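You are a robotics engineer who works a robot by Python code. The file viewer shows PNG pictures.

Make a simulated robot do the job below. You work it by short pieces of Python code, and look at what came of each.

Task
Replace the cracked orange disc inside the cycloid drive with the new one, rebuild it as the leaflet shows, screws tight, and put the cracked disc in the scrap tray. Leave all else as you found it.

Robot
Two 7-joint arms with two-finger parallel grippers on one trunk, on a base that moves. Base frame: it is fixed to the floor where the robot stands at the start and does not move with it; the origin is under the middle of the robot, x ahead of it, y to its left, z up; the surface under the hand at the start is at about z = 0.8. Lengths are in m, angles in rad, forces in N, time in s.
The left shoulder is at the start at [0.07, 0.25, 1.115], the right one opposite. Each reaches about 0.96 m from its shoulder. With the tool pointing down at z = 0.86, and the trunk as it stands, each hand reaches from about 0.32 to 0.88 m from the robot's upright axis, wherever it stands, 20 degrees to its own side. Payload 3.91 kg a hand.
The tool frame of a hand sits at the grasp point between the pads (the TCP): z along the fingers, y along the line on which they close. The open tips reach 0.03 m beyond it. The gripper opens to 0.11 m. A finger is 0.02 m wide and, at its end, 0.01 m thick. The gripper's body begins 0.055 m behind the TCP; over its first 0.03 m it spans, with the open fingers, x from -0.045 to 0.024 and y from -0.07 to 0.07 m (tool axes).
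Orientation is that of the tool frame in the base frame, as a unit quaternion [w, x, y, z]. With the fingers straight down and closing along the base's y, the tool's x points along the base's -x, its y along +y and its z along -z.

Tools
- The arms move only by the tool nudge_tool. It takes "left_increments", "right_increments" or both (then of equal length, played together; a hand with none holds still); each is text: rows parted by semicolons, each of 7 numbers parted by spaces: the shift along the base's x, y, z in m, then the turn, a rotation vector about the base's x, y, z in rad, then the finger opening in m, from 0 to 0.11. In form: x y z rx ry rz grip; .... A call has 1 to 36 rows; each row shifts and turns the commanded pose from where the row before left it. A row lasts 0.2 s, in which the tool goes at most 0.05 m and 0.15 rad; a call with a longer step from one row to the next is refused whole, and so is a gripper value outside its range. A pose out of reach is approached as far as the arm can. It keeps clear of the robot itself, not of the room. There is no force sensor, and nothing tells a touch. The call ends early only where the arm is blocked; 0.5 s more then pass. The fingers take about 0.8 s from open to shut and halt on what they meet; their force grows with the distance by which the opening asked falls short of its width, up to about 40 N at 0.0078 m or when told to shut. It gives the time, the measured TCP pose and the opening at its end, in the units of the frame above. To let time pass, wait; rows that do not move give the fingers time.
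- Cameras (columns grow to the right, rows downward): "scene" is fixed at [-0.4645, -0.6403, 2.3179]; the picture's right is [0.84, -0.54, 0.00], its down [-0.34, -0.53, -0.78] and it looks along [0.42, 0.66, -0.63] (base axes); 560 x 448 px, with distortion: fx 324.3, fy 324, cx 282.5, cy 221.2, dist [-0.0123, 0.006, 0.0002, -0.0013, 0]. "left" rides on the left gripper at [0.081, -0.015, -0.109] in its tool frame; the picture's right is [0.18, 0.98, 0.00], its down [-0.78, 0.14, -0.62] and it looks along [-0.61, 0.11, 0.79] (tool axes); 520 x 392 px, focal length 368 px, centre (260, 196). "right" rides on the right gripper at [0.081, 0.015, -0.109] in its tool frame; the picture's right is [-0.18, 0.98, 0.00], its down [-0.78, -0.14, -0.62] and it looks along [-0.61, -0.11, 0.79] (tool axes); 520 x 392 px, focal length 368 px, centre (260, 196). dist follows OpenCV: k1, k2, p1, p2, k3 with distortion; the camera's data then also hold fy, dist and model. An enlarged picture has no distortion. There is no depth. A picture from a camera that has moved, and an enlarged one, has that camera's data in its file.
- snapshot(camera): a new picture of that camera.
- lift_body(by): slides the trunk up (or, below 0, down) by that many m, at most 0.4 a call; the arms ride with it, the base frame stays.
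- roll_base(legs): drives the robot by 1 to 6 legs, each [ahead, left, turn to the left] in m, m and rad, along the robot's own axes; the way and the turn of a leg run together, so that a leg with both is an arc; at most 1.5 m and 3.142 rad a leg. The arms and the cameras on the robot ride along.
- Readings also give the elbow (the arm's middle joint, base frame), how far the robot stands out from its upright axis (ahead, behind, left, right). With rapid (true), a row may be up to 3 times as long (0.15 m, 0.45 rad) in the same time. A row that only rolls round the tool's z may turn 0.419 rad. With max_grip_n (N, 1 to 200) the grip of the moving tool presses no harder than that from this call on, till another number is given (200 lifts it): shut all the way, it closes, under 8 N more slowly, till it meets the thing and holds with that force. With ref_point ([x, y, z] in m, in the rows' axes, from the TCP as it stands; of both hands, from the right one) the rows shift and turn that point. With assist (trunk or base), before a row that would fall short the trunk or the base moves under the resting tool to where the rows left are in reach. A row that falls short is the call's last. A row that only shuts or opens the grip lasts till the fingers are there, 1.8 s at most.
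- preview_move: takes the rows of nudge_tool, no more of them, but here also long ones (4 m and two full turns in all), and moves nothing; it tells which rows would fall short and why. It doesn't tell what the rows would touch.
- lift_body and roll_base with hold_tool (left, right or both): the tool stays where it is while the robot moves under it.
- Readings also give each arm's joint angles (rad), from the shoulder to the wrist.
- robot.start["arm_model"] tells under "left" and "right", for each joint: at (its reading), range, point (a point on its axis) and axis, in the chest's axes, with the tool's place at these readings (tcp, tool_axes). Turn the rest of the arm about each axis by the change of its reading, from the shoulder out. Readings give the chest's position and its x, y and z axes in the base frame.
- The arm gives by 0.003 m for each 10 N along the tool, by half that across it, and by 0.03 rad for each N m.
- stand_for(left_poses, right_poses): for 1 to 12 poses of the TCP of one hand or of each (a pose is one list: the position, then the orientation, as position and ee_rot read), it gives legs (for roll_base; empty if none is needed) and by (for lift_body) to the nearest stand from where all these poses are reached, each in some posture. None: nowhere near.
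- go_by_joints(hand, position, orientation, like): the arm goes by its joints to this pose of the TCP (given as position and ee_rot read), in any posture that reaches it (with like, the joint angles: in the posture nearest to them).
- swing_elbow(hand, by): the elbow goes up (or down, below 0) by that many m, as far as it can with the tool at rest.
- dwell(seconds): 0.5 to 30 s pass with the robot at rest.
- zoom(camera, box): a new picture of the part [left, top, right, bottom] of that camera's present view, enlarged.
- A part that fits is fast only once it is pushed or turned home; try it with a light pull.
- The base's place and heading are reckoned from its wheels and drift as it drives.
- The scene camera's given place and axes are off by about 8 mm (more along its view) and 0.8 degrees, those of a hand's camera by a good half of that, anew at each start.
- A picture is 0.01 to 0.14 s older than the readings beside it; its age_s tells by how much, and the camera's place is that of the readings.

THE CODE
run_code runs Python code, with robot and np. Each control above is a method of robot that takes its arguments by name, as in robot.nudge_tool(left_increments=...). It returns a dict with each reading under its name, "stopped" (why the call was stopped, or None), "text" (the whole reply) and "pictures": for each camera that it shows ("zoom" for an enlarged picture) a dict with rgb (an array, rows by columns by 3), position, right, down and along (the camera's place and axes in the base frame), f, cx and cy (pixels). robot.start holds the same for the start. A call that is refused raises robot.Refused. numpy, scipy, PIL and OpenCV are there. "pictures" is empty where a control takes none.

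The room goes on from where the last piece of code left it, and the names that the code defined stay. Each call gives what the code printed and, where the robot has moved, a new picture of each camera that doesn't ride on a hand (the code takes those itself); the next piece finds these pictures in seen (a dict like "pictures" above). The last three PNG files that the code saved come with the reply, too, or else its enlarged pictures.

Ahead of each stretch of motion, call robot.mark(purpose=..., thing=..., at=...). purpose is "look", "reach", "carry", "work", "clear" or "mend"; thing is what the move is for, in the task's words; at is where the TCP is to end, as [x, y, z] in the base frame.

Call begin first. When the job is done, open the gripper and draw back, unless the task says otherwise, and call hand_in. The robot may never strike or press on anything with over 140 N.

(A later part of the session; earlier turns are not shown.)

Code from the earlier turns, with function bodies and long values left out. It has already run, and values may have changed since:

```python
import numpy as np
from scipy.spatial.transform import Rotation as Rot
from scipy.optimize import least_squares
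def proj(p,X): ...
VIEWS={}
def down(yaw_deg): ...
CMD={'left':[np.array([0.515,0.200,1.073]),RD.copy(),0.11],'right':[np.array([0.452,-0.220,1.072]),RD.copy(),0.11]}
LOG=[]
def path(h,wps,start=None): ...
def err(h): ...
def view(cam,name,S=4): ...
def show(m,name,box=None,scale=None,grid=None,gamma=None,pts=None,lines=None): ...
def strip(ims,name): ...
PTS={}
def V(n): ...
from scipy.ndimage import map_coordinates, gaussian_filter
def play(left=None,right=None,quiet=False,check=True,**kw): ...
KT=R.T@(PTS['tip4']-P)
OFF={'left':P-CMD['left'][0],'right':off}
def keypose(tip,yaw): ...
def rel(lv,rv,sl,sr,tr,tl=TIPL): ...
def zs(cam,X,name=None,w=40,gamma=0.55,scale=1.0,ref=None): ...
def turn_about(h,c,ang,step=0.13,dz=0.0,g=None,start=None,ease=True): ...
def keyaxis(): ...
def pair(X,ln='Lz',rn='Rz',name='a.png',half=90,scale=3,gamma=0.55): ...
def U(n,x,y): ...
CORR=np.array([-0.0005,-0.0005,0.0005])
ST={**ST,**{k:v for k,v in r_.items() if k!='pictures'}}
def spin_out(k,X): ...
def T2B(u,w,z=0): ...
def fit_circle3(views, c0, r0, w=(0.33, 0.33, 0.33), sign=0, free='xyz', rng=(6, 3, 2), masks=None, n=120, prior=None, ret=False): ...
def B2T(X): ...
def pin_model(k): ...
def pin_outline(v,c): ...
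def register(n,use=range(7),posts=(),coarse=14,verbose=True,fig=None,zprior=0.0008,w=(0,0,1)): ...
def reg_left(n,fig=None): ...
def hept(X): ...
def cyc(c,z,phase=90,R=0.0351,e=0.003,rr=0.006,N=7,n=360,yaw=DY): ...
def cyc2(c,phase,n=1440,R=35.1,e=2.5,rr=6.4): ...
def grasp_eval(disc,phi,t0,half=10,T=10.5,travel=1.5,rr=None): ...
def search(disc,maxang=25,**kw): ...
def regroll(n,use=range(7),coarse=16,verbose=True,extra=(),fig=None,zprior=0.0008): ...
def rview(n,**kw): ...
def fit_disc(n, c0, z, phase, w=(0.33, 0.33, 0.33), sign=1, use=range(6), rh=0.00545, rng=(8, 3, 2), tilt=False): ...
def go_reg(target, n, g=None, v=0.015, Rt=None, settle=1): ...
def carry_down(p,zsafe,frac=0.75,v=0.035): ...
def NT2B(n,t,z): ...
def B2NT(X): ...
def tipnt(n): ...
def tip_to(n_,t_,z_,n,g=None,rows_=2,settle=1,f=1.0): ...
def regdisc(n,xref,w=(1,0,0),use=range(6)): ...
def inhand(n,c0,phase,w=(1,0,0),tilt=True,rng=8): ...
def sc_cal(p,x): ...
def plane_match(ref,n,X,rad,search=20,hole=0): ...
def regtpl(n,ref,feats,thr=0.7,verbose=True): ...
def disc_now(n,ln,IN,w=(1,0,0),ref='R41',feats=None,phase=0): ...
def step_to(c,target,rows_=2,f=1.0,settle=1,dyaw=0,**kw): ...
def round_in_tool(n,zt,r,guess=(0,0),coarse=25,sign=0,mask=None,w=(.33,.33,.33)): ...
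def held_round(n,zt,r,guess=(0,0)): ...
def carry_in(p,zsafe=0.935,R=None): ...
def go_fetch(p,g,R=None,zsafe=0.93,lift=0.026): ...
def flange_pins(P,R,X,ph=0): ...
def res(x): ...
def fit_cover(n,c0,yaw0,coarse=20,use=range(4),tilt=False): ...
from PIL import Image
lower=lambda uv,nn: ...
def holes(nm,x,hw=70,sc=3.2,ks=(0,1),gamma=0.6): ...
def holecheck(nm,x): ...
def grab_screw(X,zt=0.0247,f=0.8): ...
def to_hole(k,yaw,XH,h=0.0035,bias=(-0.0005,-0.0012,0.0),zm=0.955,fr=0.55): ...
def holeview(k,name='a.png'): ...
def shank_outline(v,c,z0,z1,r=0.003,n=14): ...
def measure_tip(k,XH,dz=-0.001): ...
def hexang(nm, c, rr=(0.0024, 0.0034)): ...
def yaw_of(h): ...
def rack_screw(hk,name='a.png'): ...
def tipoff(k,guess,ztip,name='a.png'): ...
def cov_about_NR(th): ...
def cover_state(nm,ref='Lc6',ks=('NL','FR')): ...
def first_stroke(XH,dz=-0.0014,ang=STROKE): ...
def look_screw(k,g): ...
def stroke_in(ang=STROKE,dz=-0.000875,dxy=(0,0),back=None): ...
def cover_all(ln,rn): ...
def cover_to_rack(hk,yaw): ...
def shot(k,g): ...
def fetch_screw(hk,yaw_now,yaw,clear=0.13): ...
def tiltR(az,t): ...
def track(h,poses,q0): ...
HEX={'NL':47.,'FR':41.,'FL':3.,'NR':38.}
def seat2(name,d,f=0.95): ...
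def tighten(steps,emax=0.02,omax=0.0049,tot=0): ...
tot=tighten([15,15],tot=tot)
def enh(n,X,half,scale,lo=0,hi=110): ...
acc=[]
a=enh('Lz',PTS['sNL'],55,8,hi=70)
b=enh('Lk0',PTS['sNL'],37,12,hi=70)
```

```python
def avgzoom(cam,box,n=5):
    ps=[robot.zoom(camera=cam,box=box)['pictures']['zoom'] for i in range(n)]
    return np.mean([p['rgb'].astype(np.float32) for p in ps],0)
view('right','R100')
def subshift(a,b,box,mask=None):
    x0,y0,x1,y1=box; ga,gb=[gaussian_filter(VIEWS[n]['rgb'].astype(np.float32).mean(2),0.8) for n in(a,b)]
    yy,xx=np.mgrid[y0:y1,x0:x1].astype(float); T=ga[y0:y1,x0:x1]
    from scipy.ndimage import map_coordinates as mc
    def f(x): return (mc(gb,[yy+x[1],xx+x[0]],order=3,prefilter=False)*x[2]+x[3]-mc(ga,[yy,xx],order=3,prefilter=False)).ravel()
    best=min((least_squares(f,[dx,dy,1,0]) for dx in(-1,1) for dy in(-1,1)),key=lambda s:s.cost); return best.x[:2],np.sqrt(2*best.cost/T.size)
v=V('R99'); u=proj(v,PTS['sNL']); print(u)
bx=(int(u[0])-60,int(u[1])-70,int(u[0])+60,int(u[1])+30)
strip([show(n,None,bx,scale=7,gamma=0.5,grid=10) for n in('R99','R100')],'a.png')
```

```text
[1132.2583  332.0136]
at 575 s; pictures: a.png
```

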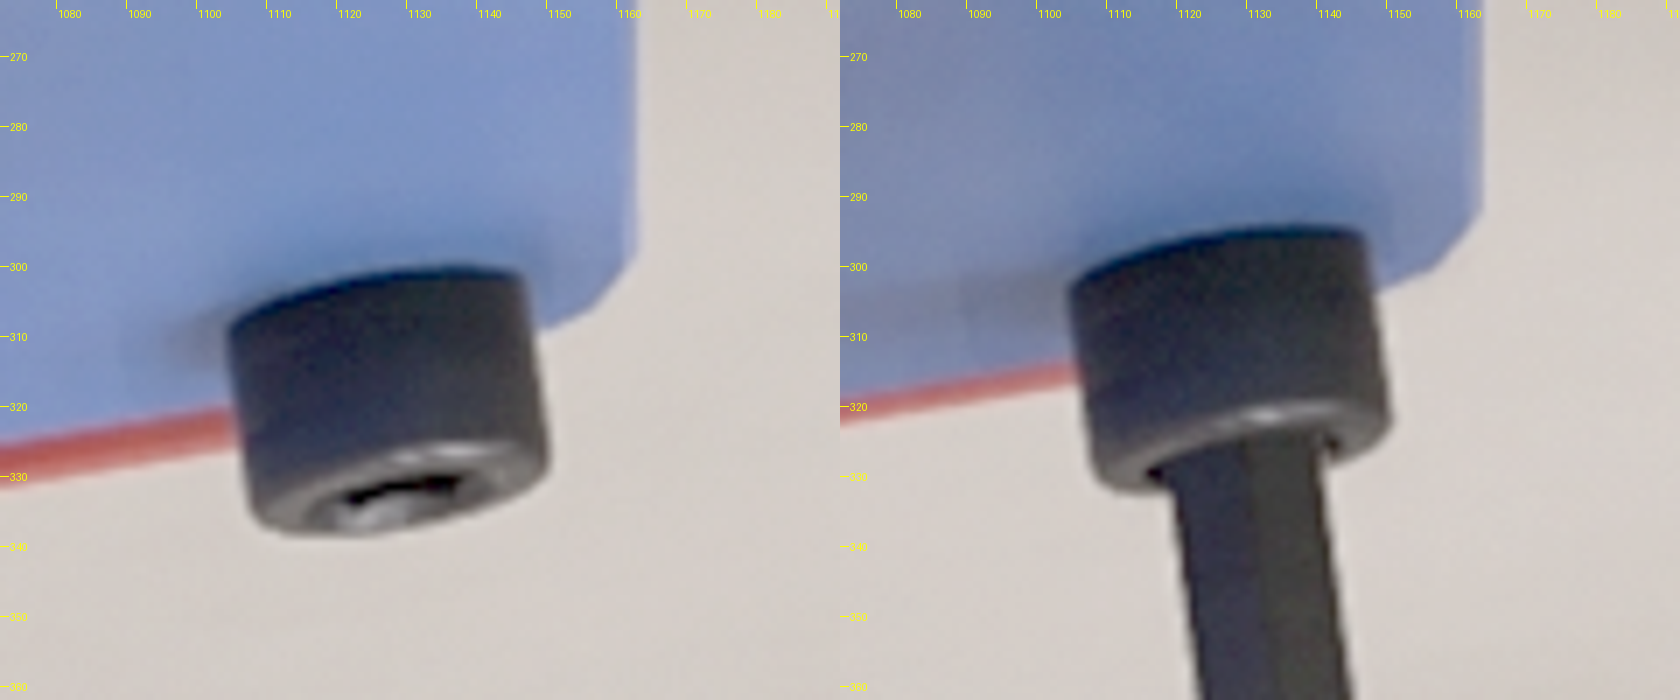

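```python
from scipy.ndimage import map_coordinates as mc
def subshift(a,b,box,g0=(0,0)):
    x0,y0,x1,y1=box; ga,gb=[gaussian_filter(VIEWS[n]['rgb'][max(0,y0-30):y1+30,x0-30:x1+30].astype(np.float64).mean(2),0.8) for n in(a,b)]
    oy=max(0,y0-30); yy,xx=np.mgrid[y0-oy:y1-oy,30:30+x1-x0].astype(float)
    A=mc(ga,[yy,xx],order=3)
    def f(x): return (mc(gb,[yy+x[1],xx+x[0]],order=3)*x[2]+x[3]-A).ravel()
    s=least_squares(f,[g0[0],g0[1],1,0],diff_step=1e-3); return np.round(s.x[:2],2),round(np.sqrt(2*s.cost/A.size),2)
g0=(0.5,-5.8)
print('cover corner',subshift('R99','R100',(1152,290,1168,312),g0))
print('head lower edge',subshift('R99','R100',(1101,297,1143,313),g0))
print('head top left',subshift('R99','R100',(1103,329,1115,342),g0))
print('head top right',subshift('R99','R100',(1143,320,1155,336),g0))
print('highlight',subshift('R99','R100',(1120,321,1146,329),g0))
Image.fromarray(np.zeros((8,8,3),np.uint8)).save('blank.png')
```

```text
cover corner (array([ 0.9 , -6.17]), np.float64(2.39))
head lower edge (array([ 0.62, -5.89]), np.float64(1.66))
head top left (array([ 0.37, -5.54]), np.float64(3.28))
head top right (array([ 0.16, -5.53]), np.float64(4.18))
highlight (array([ 0.26, -5.89]), np.float64(7.59))
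at 575 s; pictures: blank.png
```

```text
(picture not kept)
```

```python
def sock(k,nm='Lz'):
    acc=[]
    for i in range(4):
        zs('left',PTS[k],nm); acc.append(VIEWS[nm]['rgb'].astype(np.float32))
    VIEWS[nm]['rgb']=np.mean(acc,0); return enh(nm,PTS[k],50,6,hi=70)
ims=[sock('sNL')]
tot=tighten([14],tot=tot,emax=0.03); ims.append(sock('sNL'))
tot=tighten([14],tot=tot,emax=0.03); ims.append(sock('sNL'))
strip(ims,'a.png')
```

```text
turned 104 t 575.8 err [-1.8 -0.4  2.1] [-0.0013 -0.0055  0.0204] open 0.0045
turned 118 t 576.5 err [-0.1 -0.   2. ] [-0.0046 -0.0043  0.0229] open 0.0041
at 577 s; pictures: scene, a.png
```

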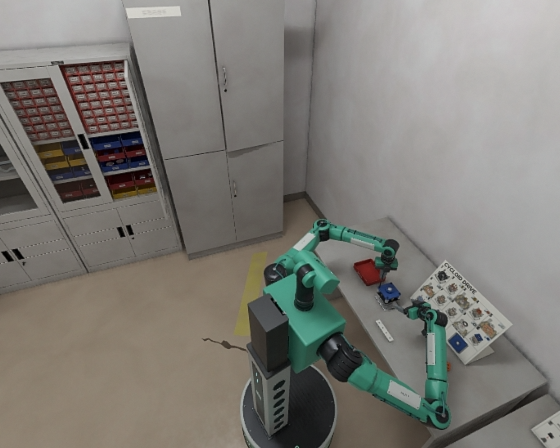

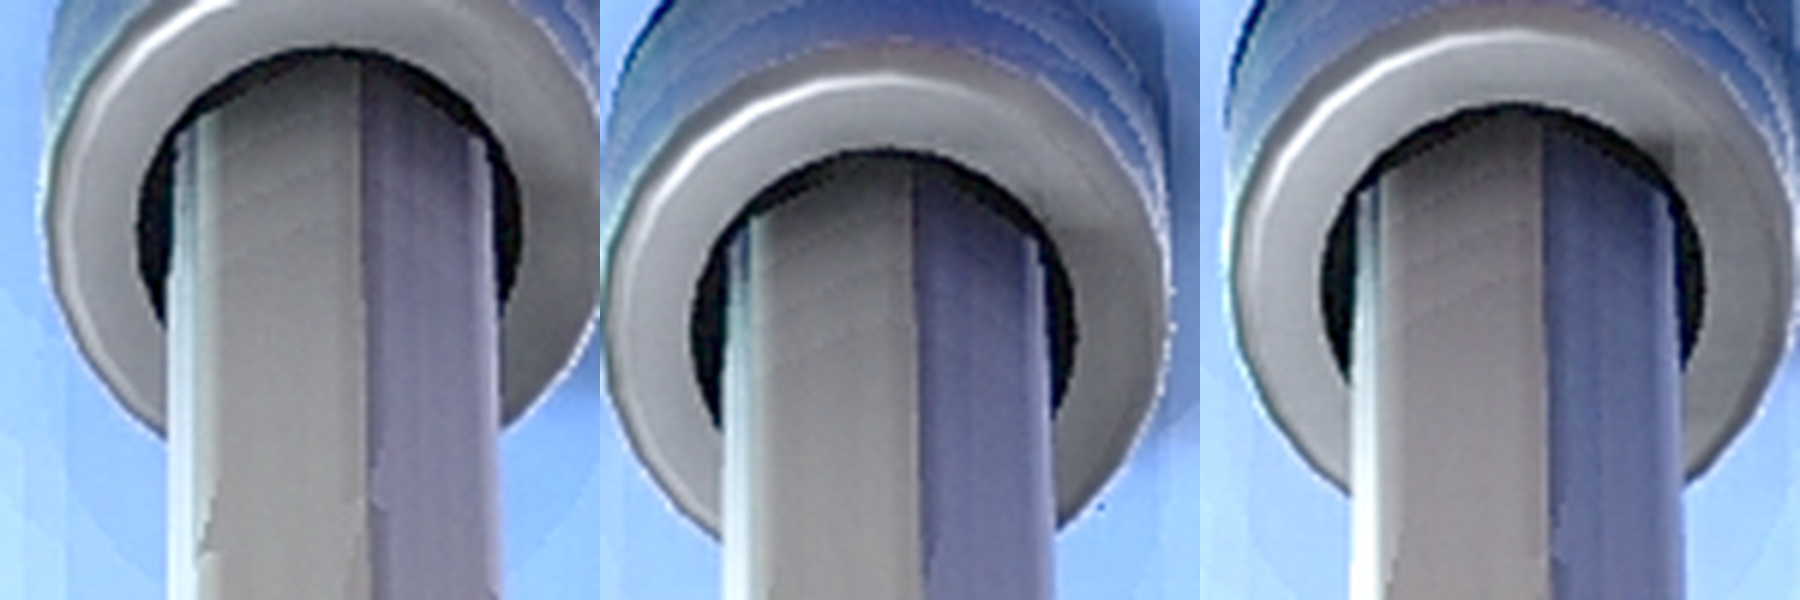

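```python
def key_next(k,yaw,yaw_now,ztop=0.919,h=0.003):
    c=keyaxis()
    robot.mark(purpose='clear',thing='hex key out of the screw',at=list(CMD['left'][0]+[0,0,0.015]))
    a=turn_about('left',c,np.radians(4.5),ease=False)
    a+=path('left',[dict(d=(0,0,0.004),n=1),dict(d=(0,0,0.009),n=1)],start=a[-1])
    play(left=a,quiet=True,check=False)
    y0=yaw_now+4.5; t0=keyaxis(); p,R=keypose(PTS['s'+k]+[0,0,h]+CORR+[0.0004,0,0],yaw); t1=p+R@KT
    robot.mark(purpose='reach',thing='screw %s with the hex key'%k,at=list(p+OFF['left']))
    n=int(np.ceil(abs(yaw-y0)/15))+1; wt=np.ones(n); wt[0]=wt[-1]=.5; s=np.cumsum(wt)/wt.sum(); a=[]
    for t in s:
        tip=t0+(t1-t0)*t; z=t0[2]+(t1[2]+0.007-t0[2])*t; tip[2]=z+(ztop-z)*min(1,1.6*np.sin(np.pi*t)); R_=down(y0+(yaw-y0)*t)
        a.append((tip-R_@KT,R_,0.0))
    a+=path('left',[dict(p=p,n=2,ease=False),dict(n=1)],start=a[-1])
    play(left=a,rapid=True)
    pair(PTS['s'+k]+[0,0,0.002],half=80,scale=4.5)
print(yaw_of('left'))
key_next('FR',HEX['FR']-60,yaw_of('left'))
view('left','Lk1'); show('Lk1','b.png',box=(600,100,1700,1000),gamma=0.6)
```

```text
-131.0
t=580.4 left pos [ 0.6692 -0.0548  1.0067] err mm [-1.2 -1.1  1.1] rot [ 0.0046  0.0033 -0.    ] open 0.0043 q [1.698, 0.072, -1.536, 1.122, 1.663, -1.669, 0.728]
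at 580 s; pictures: scene, a.png, b.png
```

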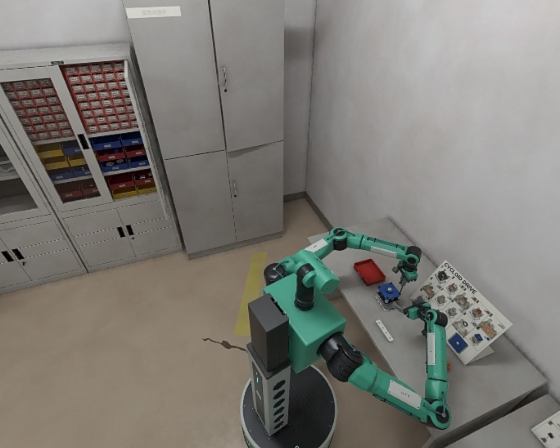

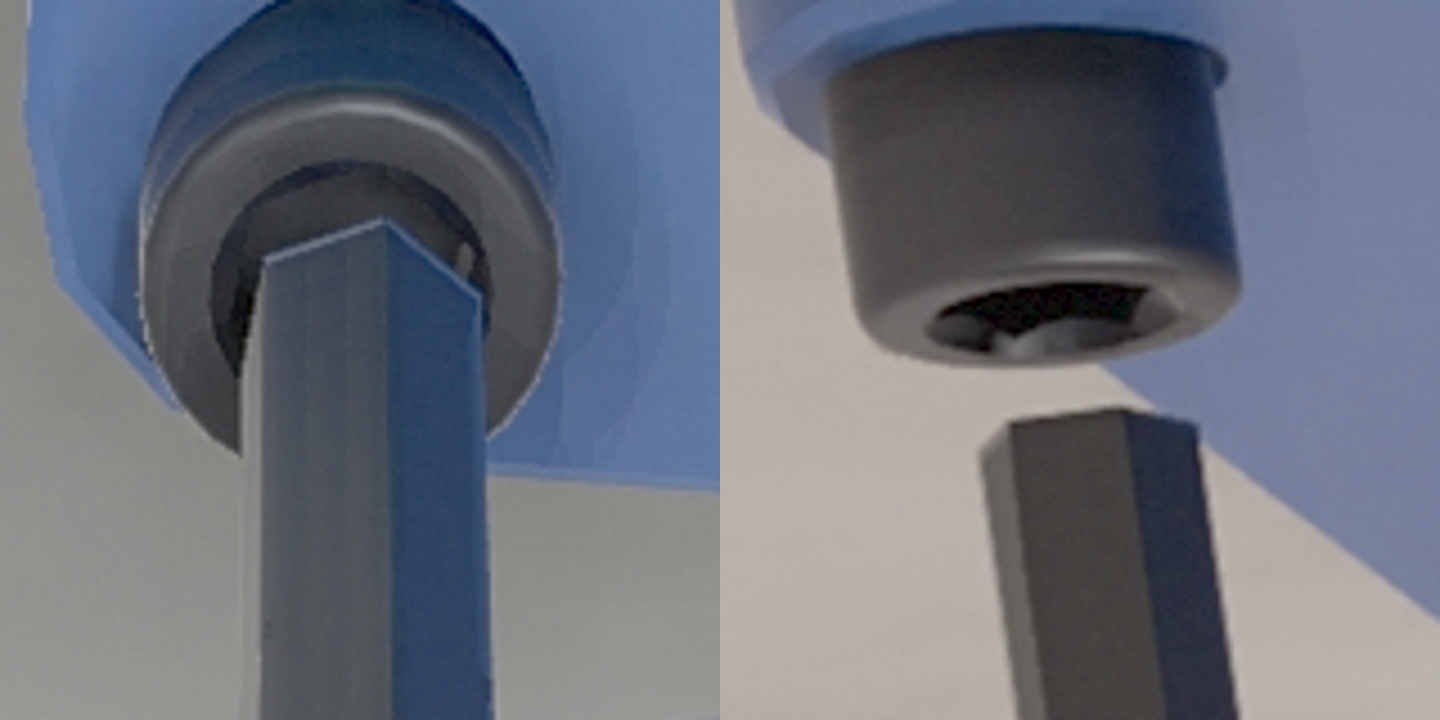

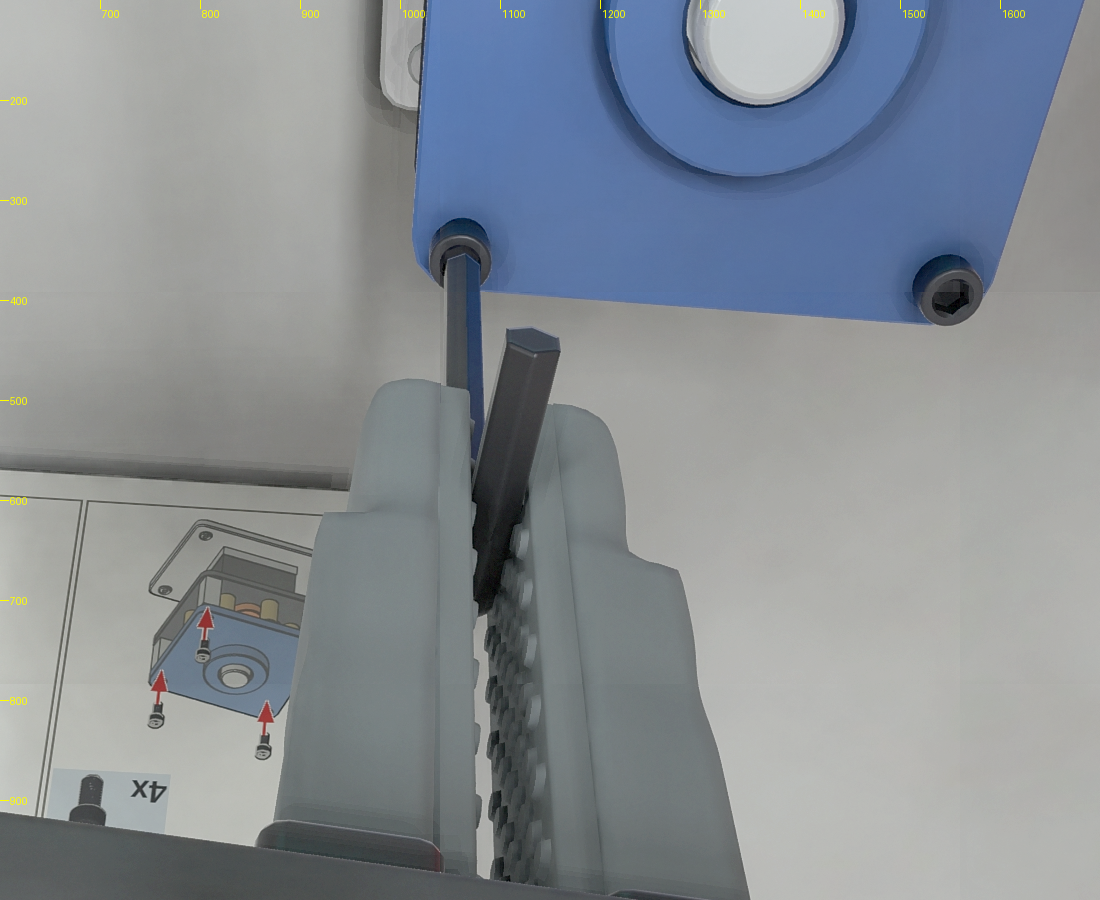

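```python
d=rel('Lz','Rz',U('Lz',352.5,286),U('Rz',1052,308),U('Rz',1089,443),U('Lz',365,342))
z_hover=ST['left_position'][2]
seat2('sFR',d); print('went down',z_hover-ST['left_position'][2], 'needed', -d[2]+0.003)
```

```text
screw [ 0.6765 -0.0566  0.8997] tip [ 0.6764 -0.0563  0.9031] screw-tip mm [ 0.1593 -0.3129 -3.4336] miss 0.7578313380512379 0.650632522233718
t=581.7 left pos [ 0.6697 -0.0545  0.9995] err mm [-0.8 -0.5  1.6] rot [ 0.0066  0.003  -0.    ] open 0.0043 q [1.689, 0.068, -1.539, 1.121, 1.656, -1.663, 0.728]
went down 0.007199999999999873 needed 0.006433617108141496
at 582 s; pictures: scene, a.png
```

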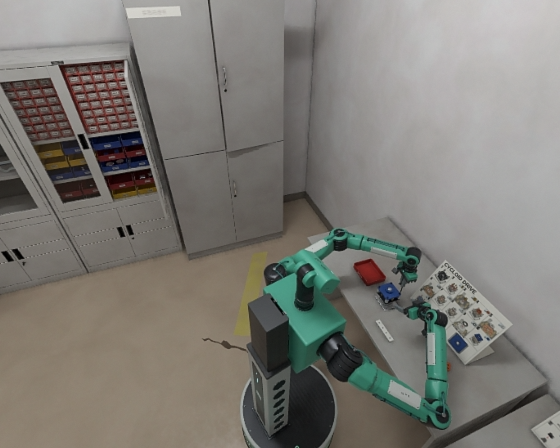

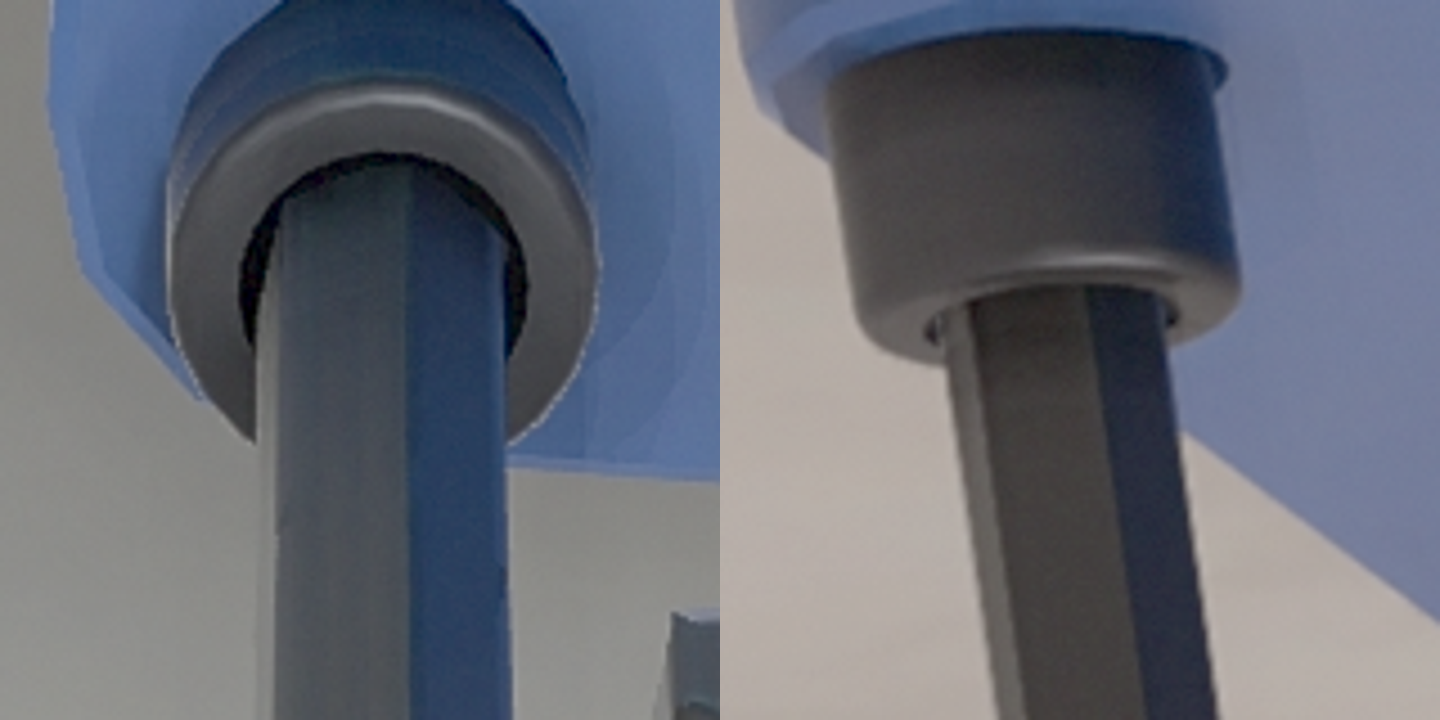

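```python
def tighten(steps,emax=0.0205,omax=0.0049,tot=0):
    c=keyaxis()
    for s in steps:
        play(left=turn_about('left',c,-np.radians(s),step=0.14,ease=True),quiet=True,check=False); tot+=s
        e=err('left'); print('turned',tot,'t',ST['t'],'err',np.round(e[0],1),np.round(e[1],4),'open',ST['left_opening'])
        if e[1][2]>emax or ST['left_opening']>omax: break
    return tot
tot=tighten([85,16,16,16,16])
im=sock('sFR'); zs('right',PTS['sFR'],'Rz')
strip([im,show('Rz',None,(160,96,360,296),scale=3,gamma=0.6,grid=0)],'a.png')
```

```text
turned 85 t 584.5 err [-0.8 -0.4  1.6] [ 0.004  -0.0019  0.0077] open 0.0044
turned 101 t 585.3 err [-1.4 -0.2  0.4] [ 0.003  -0.0052  0.0117] open 0.0041
turned 117 t 586.1 err [-2.  -0.7  1.3] [ 0.003  -0.0074  0.0179] open 0.0041
turned 133 t 587.0 err [-0.4  0.9  0.5] [-0.0053 -0.0034  0.025 ] open 0.0048
at 587 s; pictures: scene, a.png
```

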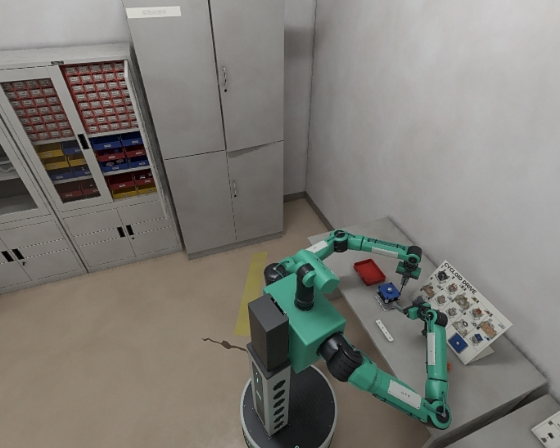

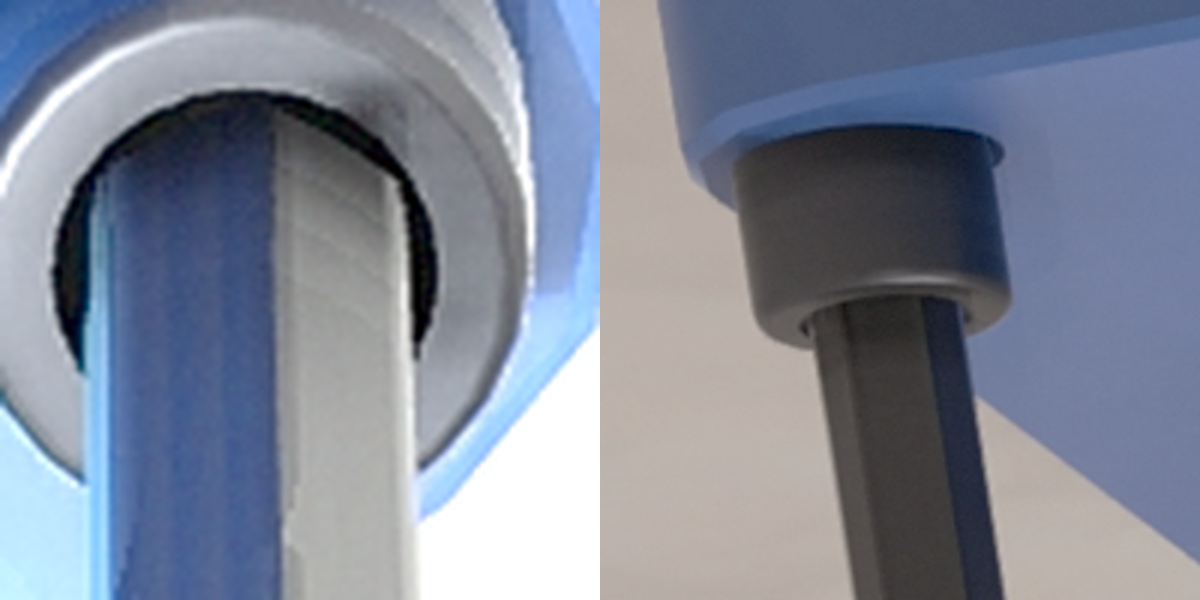

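```python
y=yaw_of('left'); print(y)
key_next('FL',HEX['FL'],y,ztop=0.914)
```

```text
-152.0
t=591.2 left pos [0.686  0.02   1.0058] err mm [-0.7  0.1  0.3] rot [ 0.0021 -0.0019 -0.0004] open 0.0043 q [1.714, 0.218, -1.562, 1.199, 1.682, -1.655, 1.038]
at 591 s; pictures: scene, a.png
```

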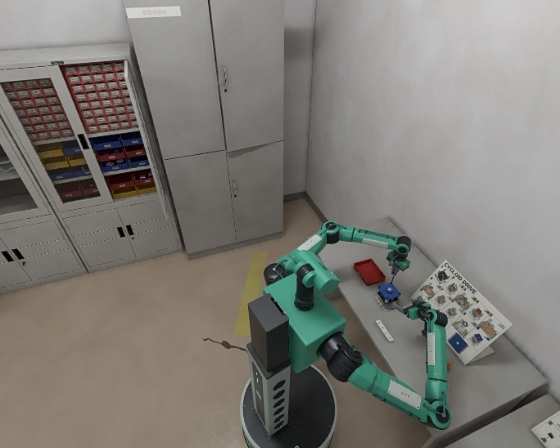

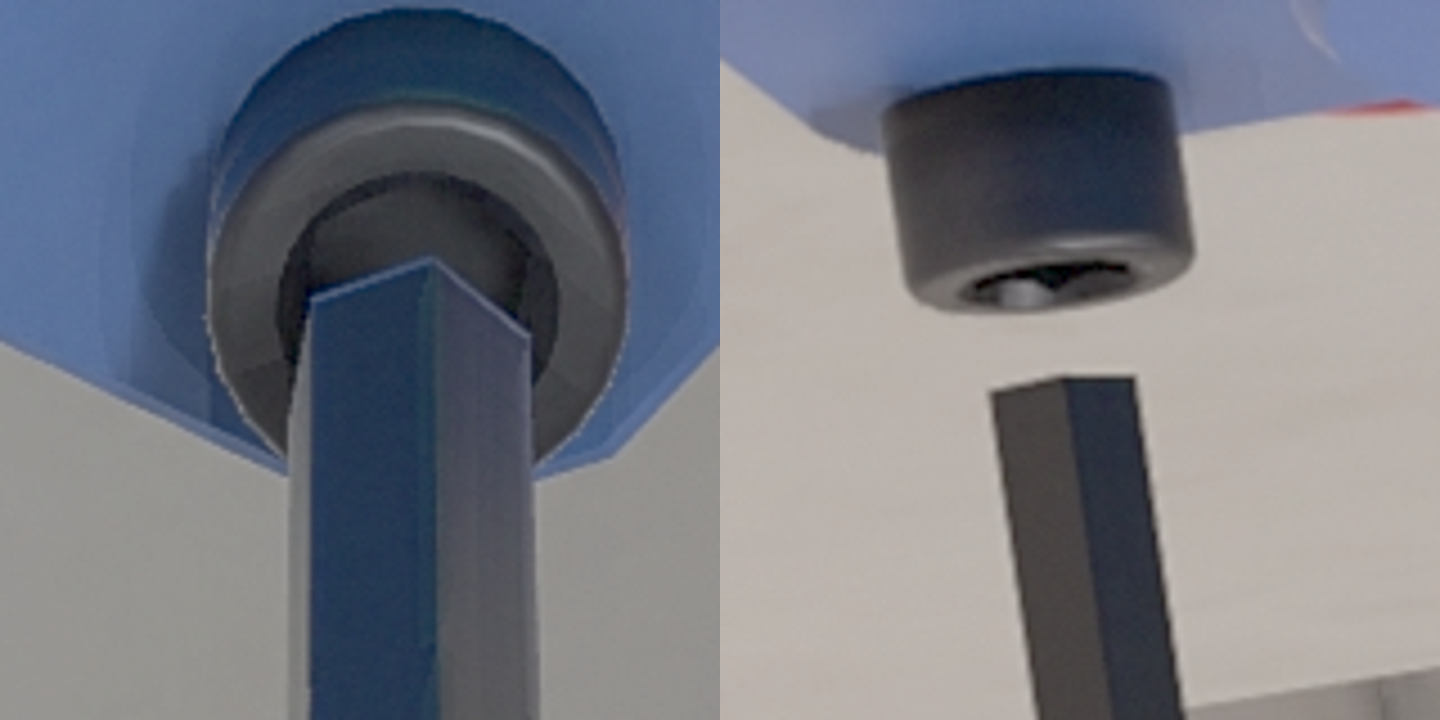

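```python
d=rel('Lz','Rz',U('Lz',419,299),U('Rz',1054,276),U('Rz',1066,394),U('Lz',412,383))
z_hover=ST['left_position'][2]
seat2('sFL',d); print('went down',z_hover-ST['left_position'][2], 'needed', -d[2]+0.003)
```

```text
screw [0.6938 0.021  0.8978] tip [0.6941 0.021  0.9017] screw-tip mm [-0.3016  0.0505 -3.9271] miss 0.7191493170740334 0.618337627510806
t=592.5 left pos [0.6853 0.019  1.0019] err mm [-1.1 -0.9  4.5] rot [ 0.0001 -0.002  -0.0024] open 0.0043 q [1.705, 0.218, -1.562, 1.199, 1.677, -1.649, 1.037]
went down 0.0039000000000000146 needed 0.006927089106855131
at 593 s; pictures: scene, a.png
```

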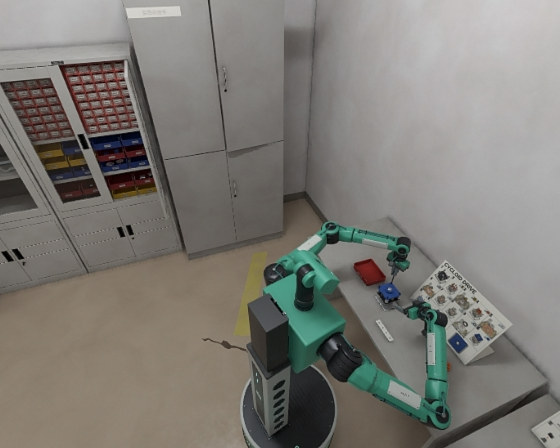

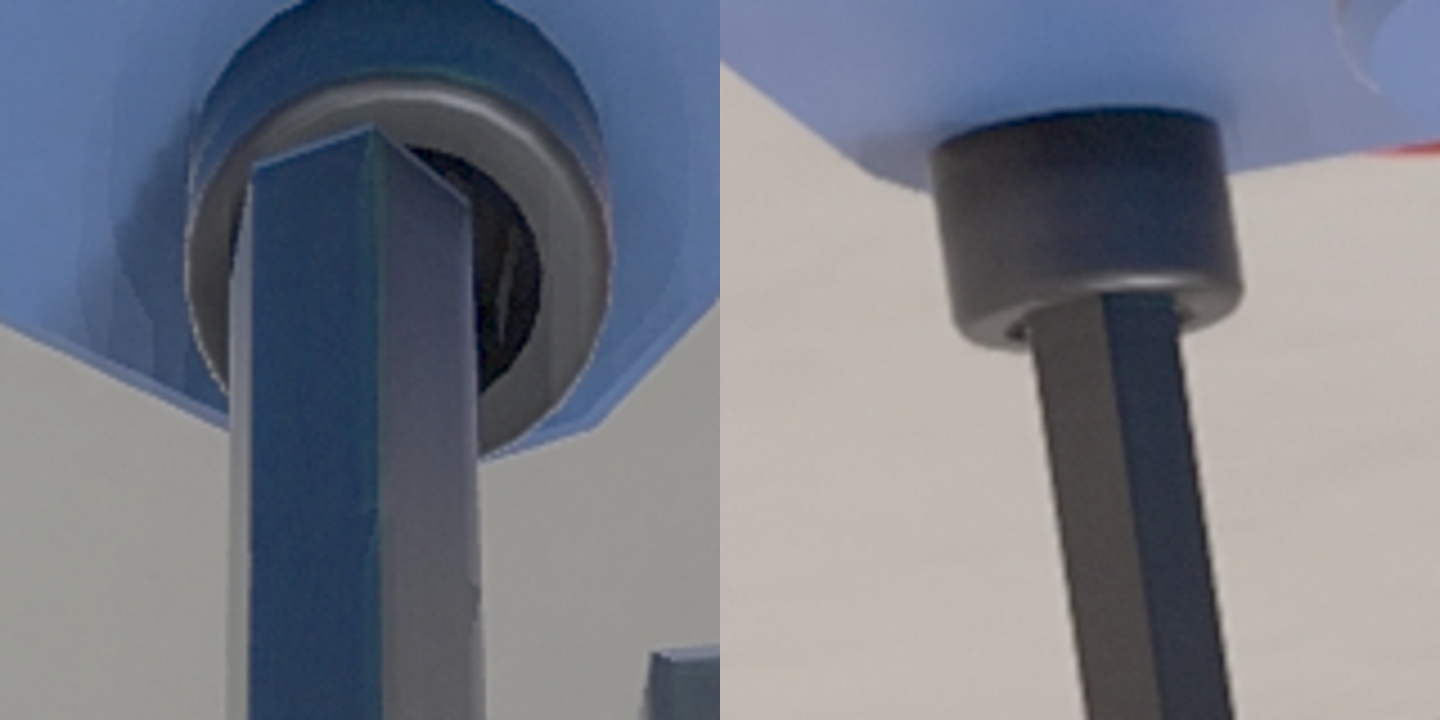

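```python
d=rel('Lz','Rz',U('Lz',399,271),U('Rz',1096,312),U('Rz',1102,310),U('Lz',353,252))
robot.mark(purpose='mend',thing='hex key, on the rim of the far left screw',at=list(CMD['left'][0]+[d[0],d[1],0.001]))
play(left=path('left',[dict(d=(0,0,0.005),n=1),dict(d=(0.8*d[0],0.8*d[1],0),n=1),dict(n=1)]))
pair(PTS['sFL']+[0,0,0.002],half=80,scale=4.5)
```

```text
screw [0.6924 0.0204 0.8995] tip [0.6919 0.0194 0.8998] screw-tip mm [ 0.5297  1.0903 -0.3053] miss 0.4228050616629851 0.21067461554544503
t=593.3 left pos [0.6857 0.0212 1.0034] err mm [-1.2  0.4  1. ] rot [ 0.0019  0.0021 -0.0024] open 0.0043 q [1.707, 0.222, -1.562, 1.203, 1.676, -1.653, 1.037]
at 593 s; pictures: scene, a.png
```

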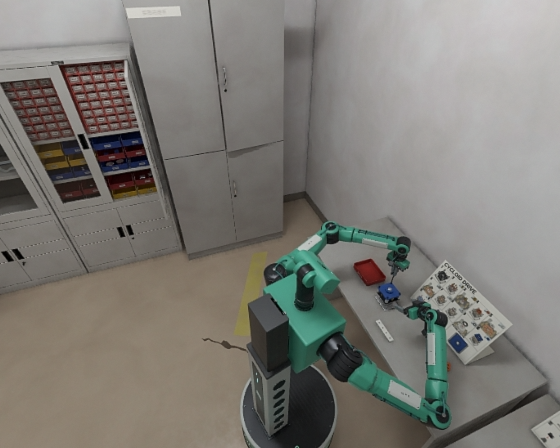

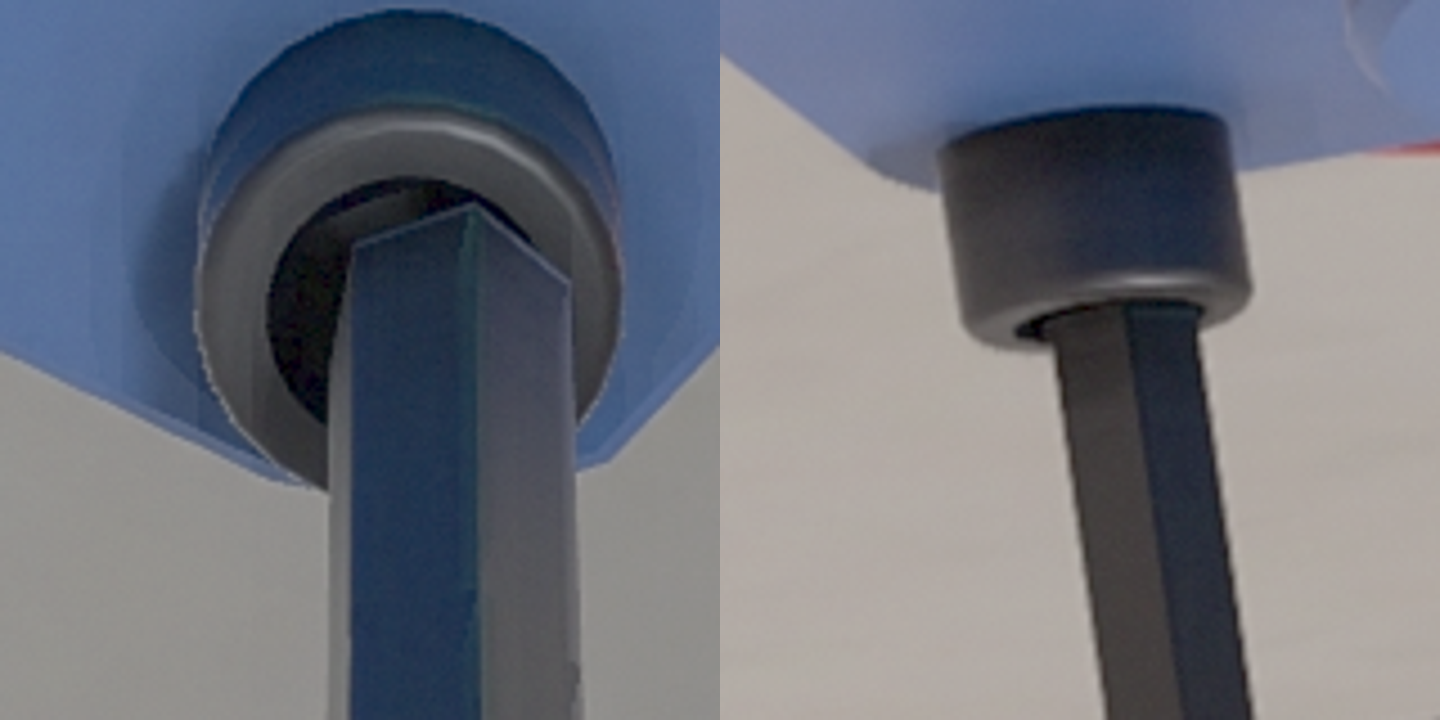

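```python
d=rel('Lz','Rz',U('Lz',410,301),U('Rz',1107,312),U('Rz',1127,325),U('Lz',453,329))
robot.mark(purpose='work',thing='screw sFL: seat the hex key and tighten',at=list(CMD['left'][0]+[0,0,-0.004]))
play(left=path('left',[dict(d=(0.5*d[0],0.5*d[1],-0.0008),n=1),dict(d=(0,0,-0.0040),n=3,ease=False),dict(n=1)]))
pair(PTS['sFL']+[0,0,0.002],half=80,scale=4.5)
```

```text
screw [0.6926 0.0209 0.8996] tip [0.6927 0.0221 0.8999] screw-tip mm [-0.0891 -1.1364 -0.3232] miss 0.04892465897639049 0.14252295648853452
t=594.4 left pos [0.6847 0.0196 0.9993] err mm [-2.1 -0.6  1.7] rot [ 0.006  -0.0018  0.0016] open 0.0043 q [1.702, 0.218, -1.564, 1.204, 1.67, -1.649, 1.042]
at 594 s; pictures: scene, a.png
```

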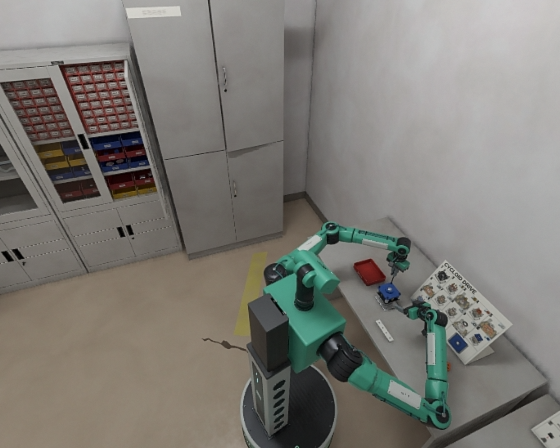

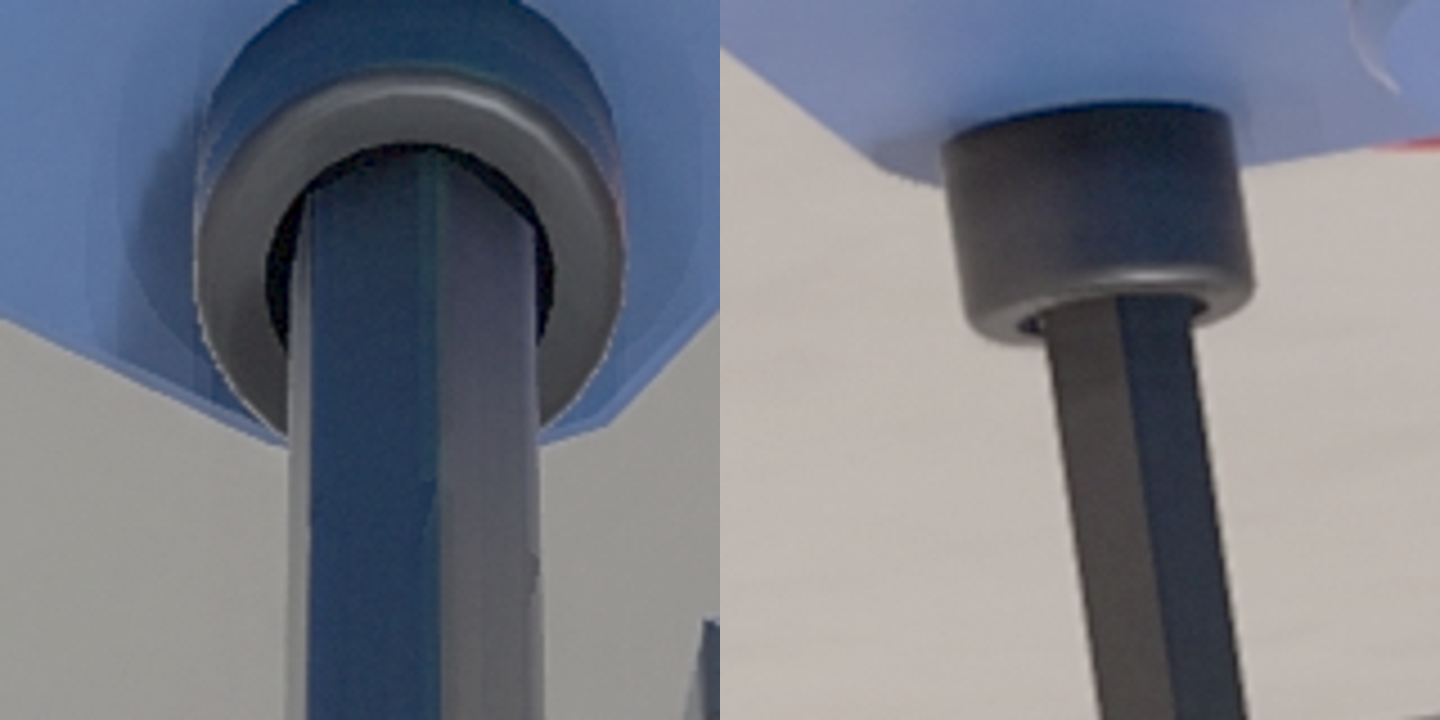

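```python
tot=tighten([88,14,14,14,14,14],emax=0.0195)
im=sock('sFL'); zs('right',PTS['sFL'],'Rz')
strip([im,show('Rz',None,(160,96,360,296),scale=3,gamma=0.6,grid=0)],'a.png')
```

```text
turned 88 t 597.2 err [ 0.4 -0.1  2.6] [ 0.0043 -0.0012  0.0061] open 0.0044
turned 102 t 598.0 err [ 0.3 -0.8  2.5] [ 0.0011 -0.0043  0.0042] open 0.0044
turned 116 t 598.8 err [0.5 0.1 1.7] [-0.0006 -0.0028  0.0028] open 0.0044
turned 130 t 599.6 err [-0.1 -1.   0.6] [-0.0027 -0.0036  0.0112] open 0.0044
turned 144 t 600.4 err [-1.3 -0.6  1.7] [-0.0024 -0.0051  0.0109] open 0.0073
at 600 s; pictures: scene, a.png
```

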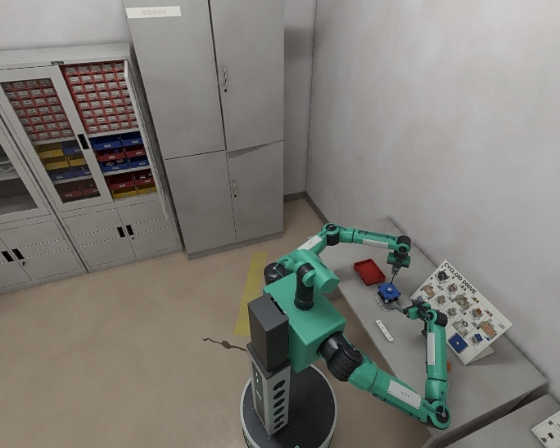

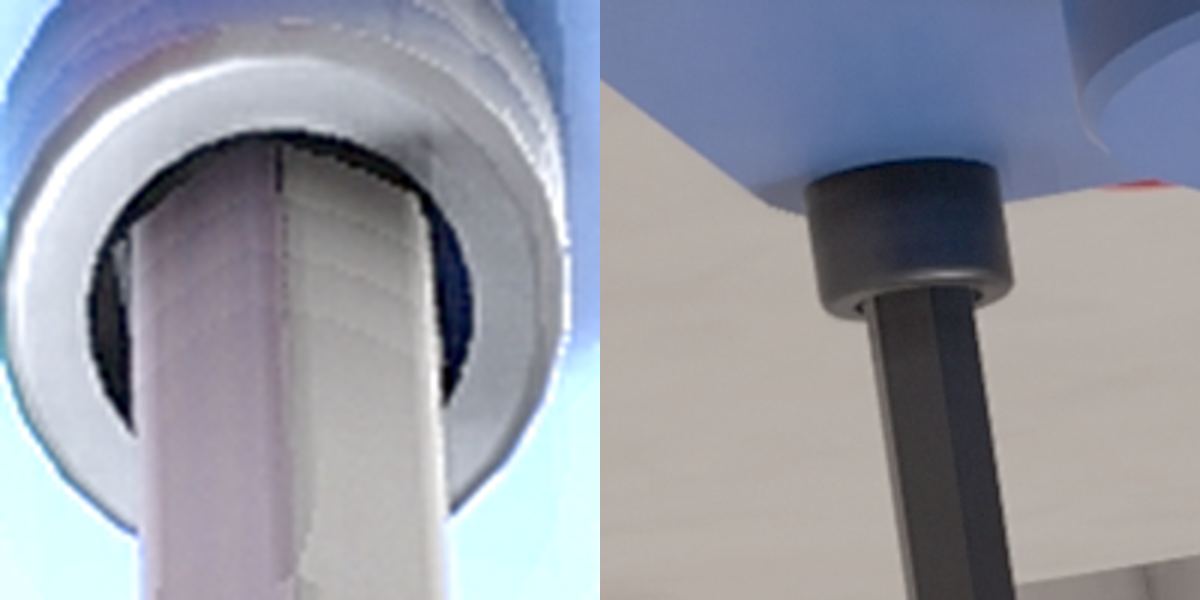

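```python
c=keyaxis()
play(left=turn_about('left',c,np.radians(11),ease=False))
im=sock('sFL'); view('left','Lk2')
strip([im,show('Lk1',None,box=(950,300,1250,750),gamma=0.6,scale=1.8,grid=50),show('Lk2',None,box=(950,300,1250,750),gamma=0.6,scale=1.8,grid=50)],'a.png')
for L in LOG[-32:]:
    if L[2]==['left']:
        st=L[0]; R_=Rot.from_quat(np.roll(st['left_ee_rot'],-1)).as_matrix(); Rc=L[1]['left'][1]
        print(st['t'],'yaw %.0f'%np.degrees(np.arctan2(-Rc[0,1],Rc[1,1])),np.round(Rot.from_matrix(R_@Rc.T).as_rotvec(),4),np.round((np.array(st['left_position'])-L[1]['left'][0])*1000,1),st['left_opening'],st['left_joint angles'])
```

```text
t=601.2 left pos [0.6973 0.0251 0.9993] err mm [-0.8 -1.4  1.7] rot [-0.0081 -0.0016  0.001 ] open 0.0044 q [1.662, 0.218, -1.508, 1.169, 1.618, -1.672, -1.312]
568.9 yaw -13 [ 0.002  -0.0002 -0.0017] [-1.9  0.   1. ] 0.0044 [1.707, 0.363, -1.532, 1.541, 1.693, -1.66, 0.958]
570.2 yaw -13 [ 0.004  -0.0005 -0.0017] [-0.4  0.4  2.1] 0.0044 [1.696, 0.361, -1.538, 1.539, 1.681, -1.653, 0.956]
571.1 yaw -28 [-0.0005 -0.0019  0.006 ] [-0.7  0.3  2.4] 0.0044 [1.684, 0.368, -1.52, 1.545, 1.669, -1.66, 0.702]
571.9 yaw -43 [ 0.003  -0.0033  0.0114] [-1.8  0.7  2.1] 0.0044 [1.689, 0.368, -1.524, 1.539, 1.674, -1.662, 0.438]
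572.6 yaw -58 [ 0.0045 -0.0002  0.0107] [-1.4 -0.6  1.4] 0.0045 [1.679, 0.367, -1.51, 1.532, 1.663, -1.677, 0.173]
573.5 yaw -73 [ 0.0008 -0.0056  0.0143] [-1.   0.3  2. ] 0.0045 [1.677, 0.37, -1.51, 1.534, 1.658, -1.672, -0.089]
574.3 yaw -88 [ 0.0029 -0.0056  0.0132] [-1.2 -0.7  2.2] 0.0045 [1.667, 0.367, -1.496, 1.525, 1.648, -1.682, -0.358]
575.0 yaw -103 [-0.0006 -0.0056  0.0143] [-0.   1.   1.9] 0.0045 [1.672, 0.367, -1.499, 1.518, 1.655, -1.679, -0.625]
575.8 yaw -117 [-0.0013 -0.0055  0.0204] [-1.8 -0.4  2.1] 0.0045 [1.662, 0.363, -1.485, 1.513, 1.642, -1.686, -0.864]
576.5 yaw -131 [-0.0046 -0.0043  0.0229] [-0.1 -0.   2. ] 0.0041 [1.667, 0.36, -1.492, 1.506, 1.648, -1.682, -1.114]
577.7 yaw -126 [-0.0027 -0.0036 -0.0029] [-0.9 -0.5  0.6] 0.0043 [1.679, 0.356, -1.48, 1.501, 1.658, -1.7, -1.056]
580.4 yaw -19 [ 0.0046  0.0033 -0.    ] [-1.2 -1.1  1.1] 0.0043 [1.698, 0.072, -1.536, 1.122, 1.663, -1.669, 0.728]
581.7 yaw -19 [ 0.0066  0.003  -0.    ] [-0.8 -0.5  1.6] 0.0043 [1.689, 0.068, -1.539, 1.121, 1.656, -1.663, 0.728]
584.5 yaw -104 [ 0.004  -0.0019  0.0077] [-0.8 -0.4  1.6] 0.0044 [1.672, 0.072, -1.511, 1.103, 1.623, -1.672, -0.77]
585.3 yaw -120 [ 0.003  -0.0052  0.0117] [-1.4 -0.2  0.4] 0.0041 [1.679, 0.065, -1.518, 1.089, 1.63, -1.672, -1.052]
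586.1 yaw -136 [ 0.003  -0.0074  0.0179] [-2.  -0.7  1.3] 0.0041 [1.67, 0.061, -1.503, 1.084, 1.614, -1.677, -1.328]
587.0 yaw -152 [-0.0053 -0.0034  0.025 ] [-0.4  0.9  0.5] 0.0048 [1.667, 0.059, -1.503, 1.077, 1.616, -1.672, -1.606]
588.1 yaw -148 [0.     0.     0.0048] [ -0.2  -1.2 -11.3] 0.0044 [1.67, 0.059, -1.496, 1.084, 1.614, -1.684, -1.541]
591.2 yaw 3 [ 0.0021 -0.0019 -0.0004] [-0.7  0.1  0.3] 0.0043 [1.714, 0.218, -1.562, 1.199, 1.682, -1.655, 1.038]
592.5 yaw 3 [ 0.0001 -0.002  -0.0024] [-1.1 -0.9  4.5] 0.0043 [1.705, 0.218, -1.562, 1.199, 1.677, -1.649, 1.037]
593.3 yaw 3 [ 0.0019  0.0021 -0.0024] [-1.2  0.4  1. ] 0.0043 [1.707, 0.222, -1.562, 1.203, 1.676, -1.653, 1.037]
594.4 yaw 3 [ 0.006  -0.0018  0.0016] [-2.1 -0.6  1.7] 0.0043 [1.702, 0.218, -1.564, 1.204, 1.67, -1.649, 1.042]
597.2 yaw -85 [ 0.0043 -0.0012  0.0061] [ 0.4 -0.1  2.6] 0.0044 [1.688, 0.223, -1.541, 1.185, 1.649, -1.665, -0.51]
598.0 yaw -99 [ 0.0011 -0.0043  0.0042] [ 0.3 -0.8  2.5] 0.0044 [1.677, 0.223, -1.525, 1.182, 1.634, -1.67, -0.761]
598.8 yaw -113 [-0.0006 -0.0028  0.0028] [0.5 0.1 1.7] 0.0044 [1.681, 0.22, -1.531, 1.171, 1.641, -1.667, -1.012]
599.6 yaw -127 [-0.0027 -0.0036  0.0112] [-0.1 -1.   0.6] 0.0044 [1.672, 0.218, -1.517, 1.168, 1.627, -1.672, -1.251]
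600.4 yaw -141 [-0.0024 -0.0051  0.0109] [-1.3 -0.6  1.7] 0.0073 [1.665, 0.215, -1.515, 1.164, 1.62, -1.669, -1.497]
601.2 yaw -130 [-0.0081 -0.0016  0.001 ] [-0.8 -1.4  1.7] 0.0044 [1.662, 0.218, -1.508, 1.169, 1.618, -1.672, -1.312]
at 601 s; pictures: scene, a.png
```

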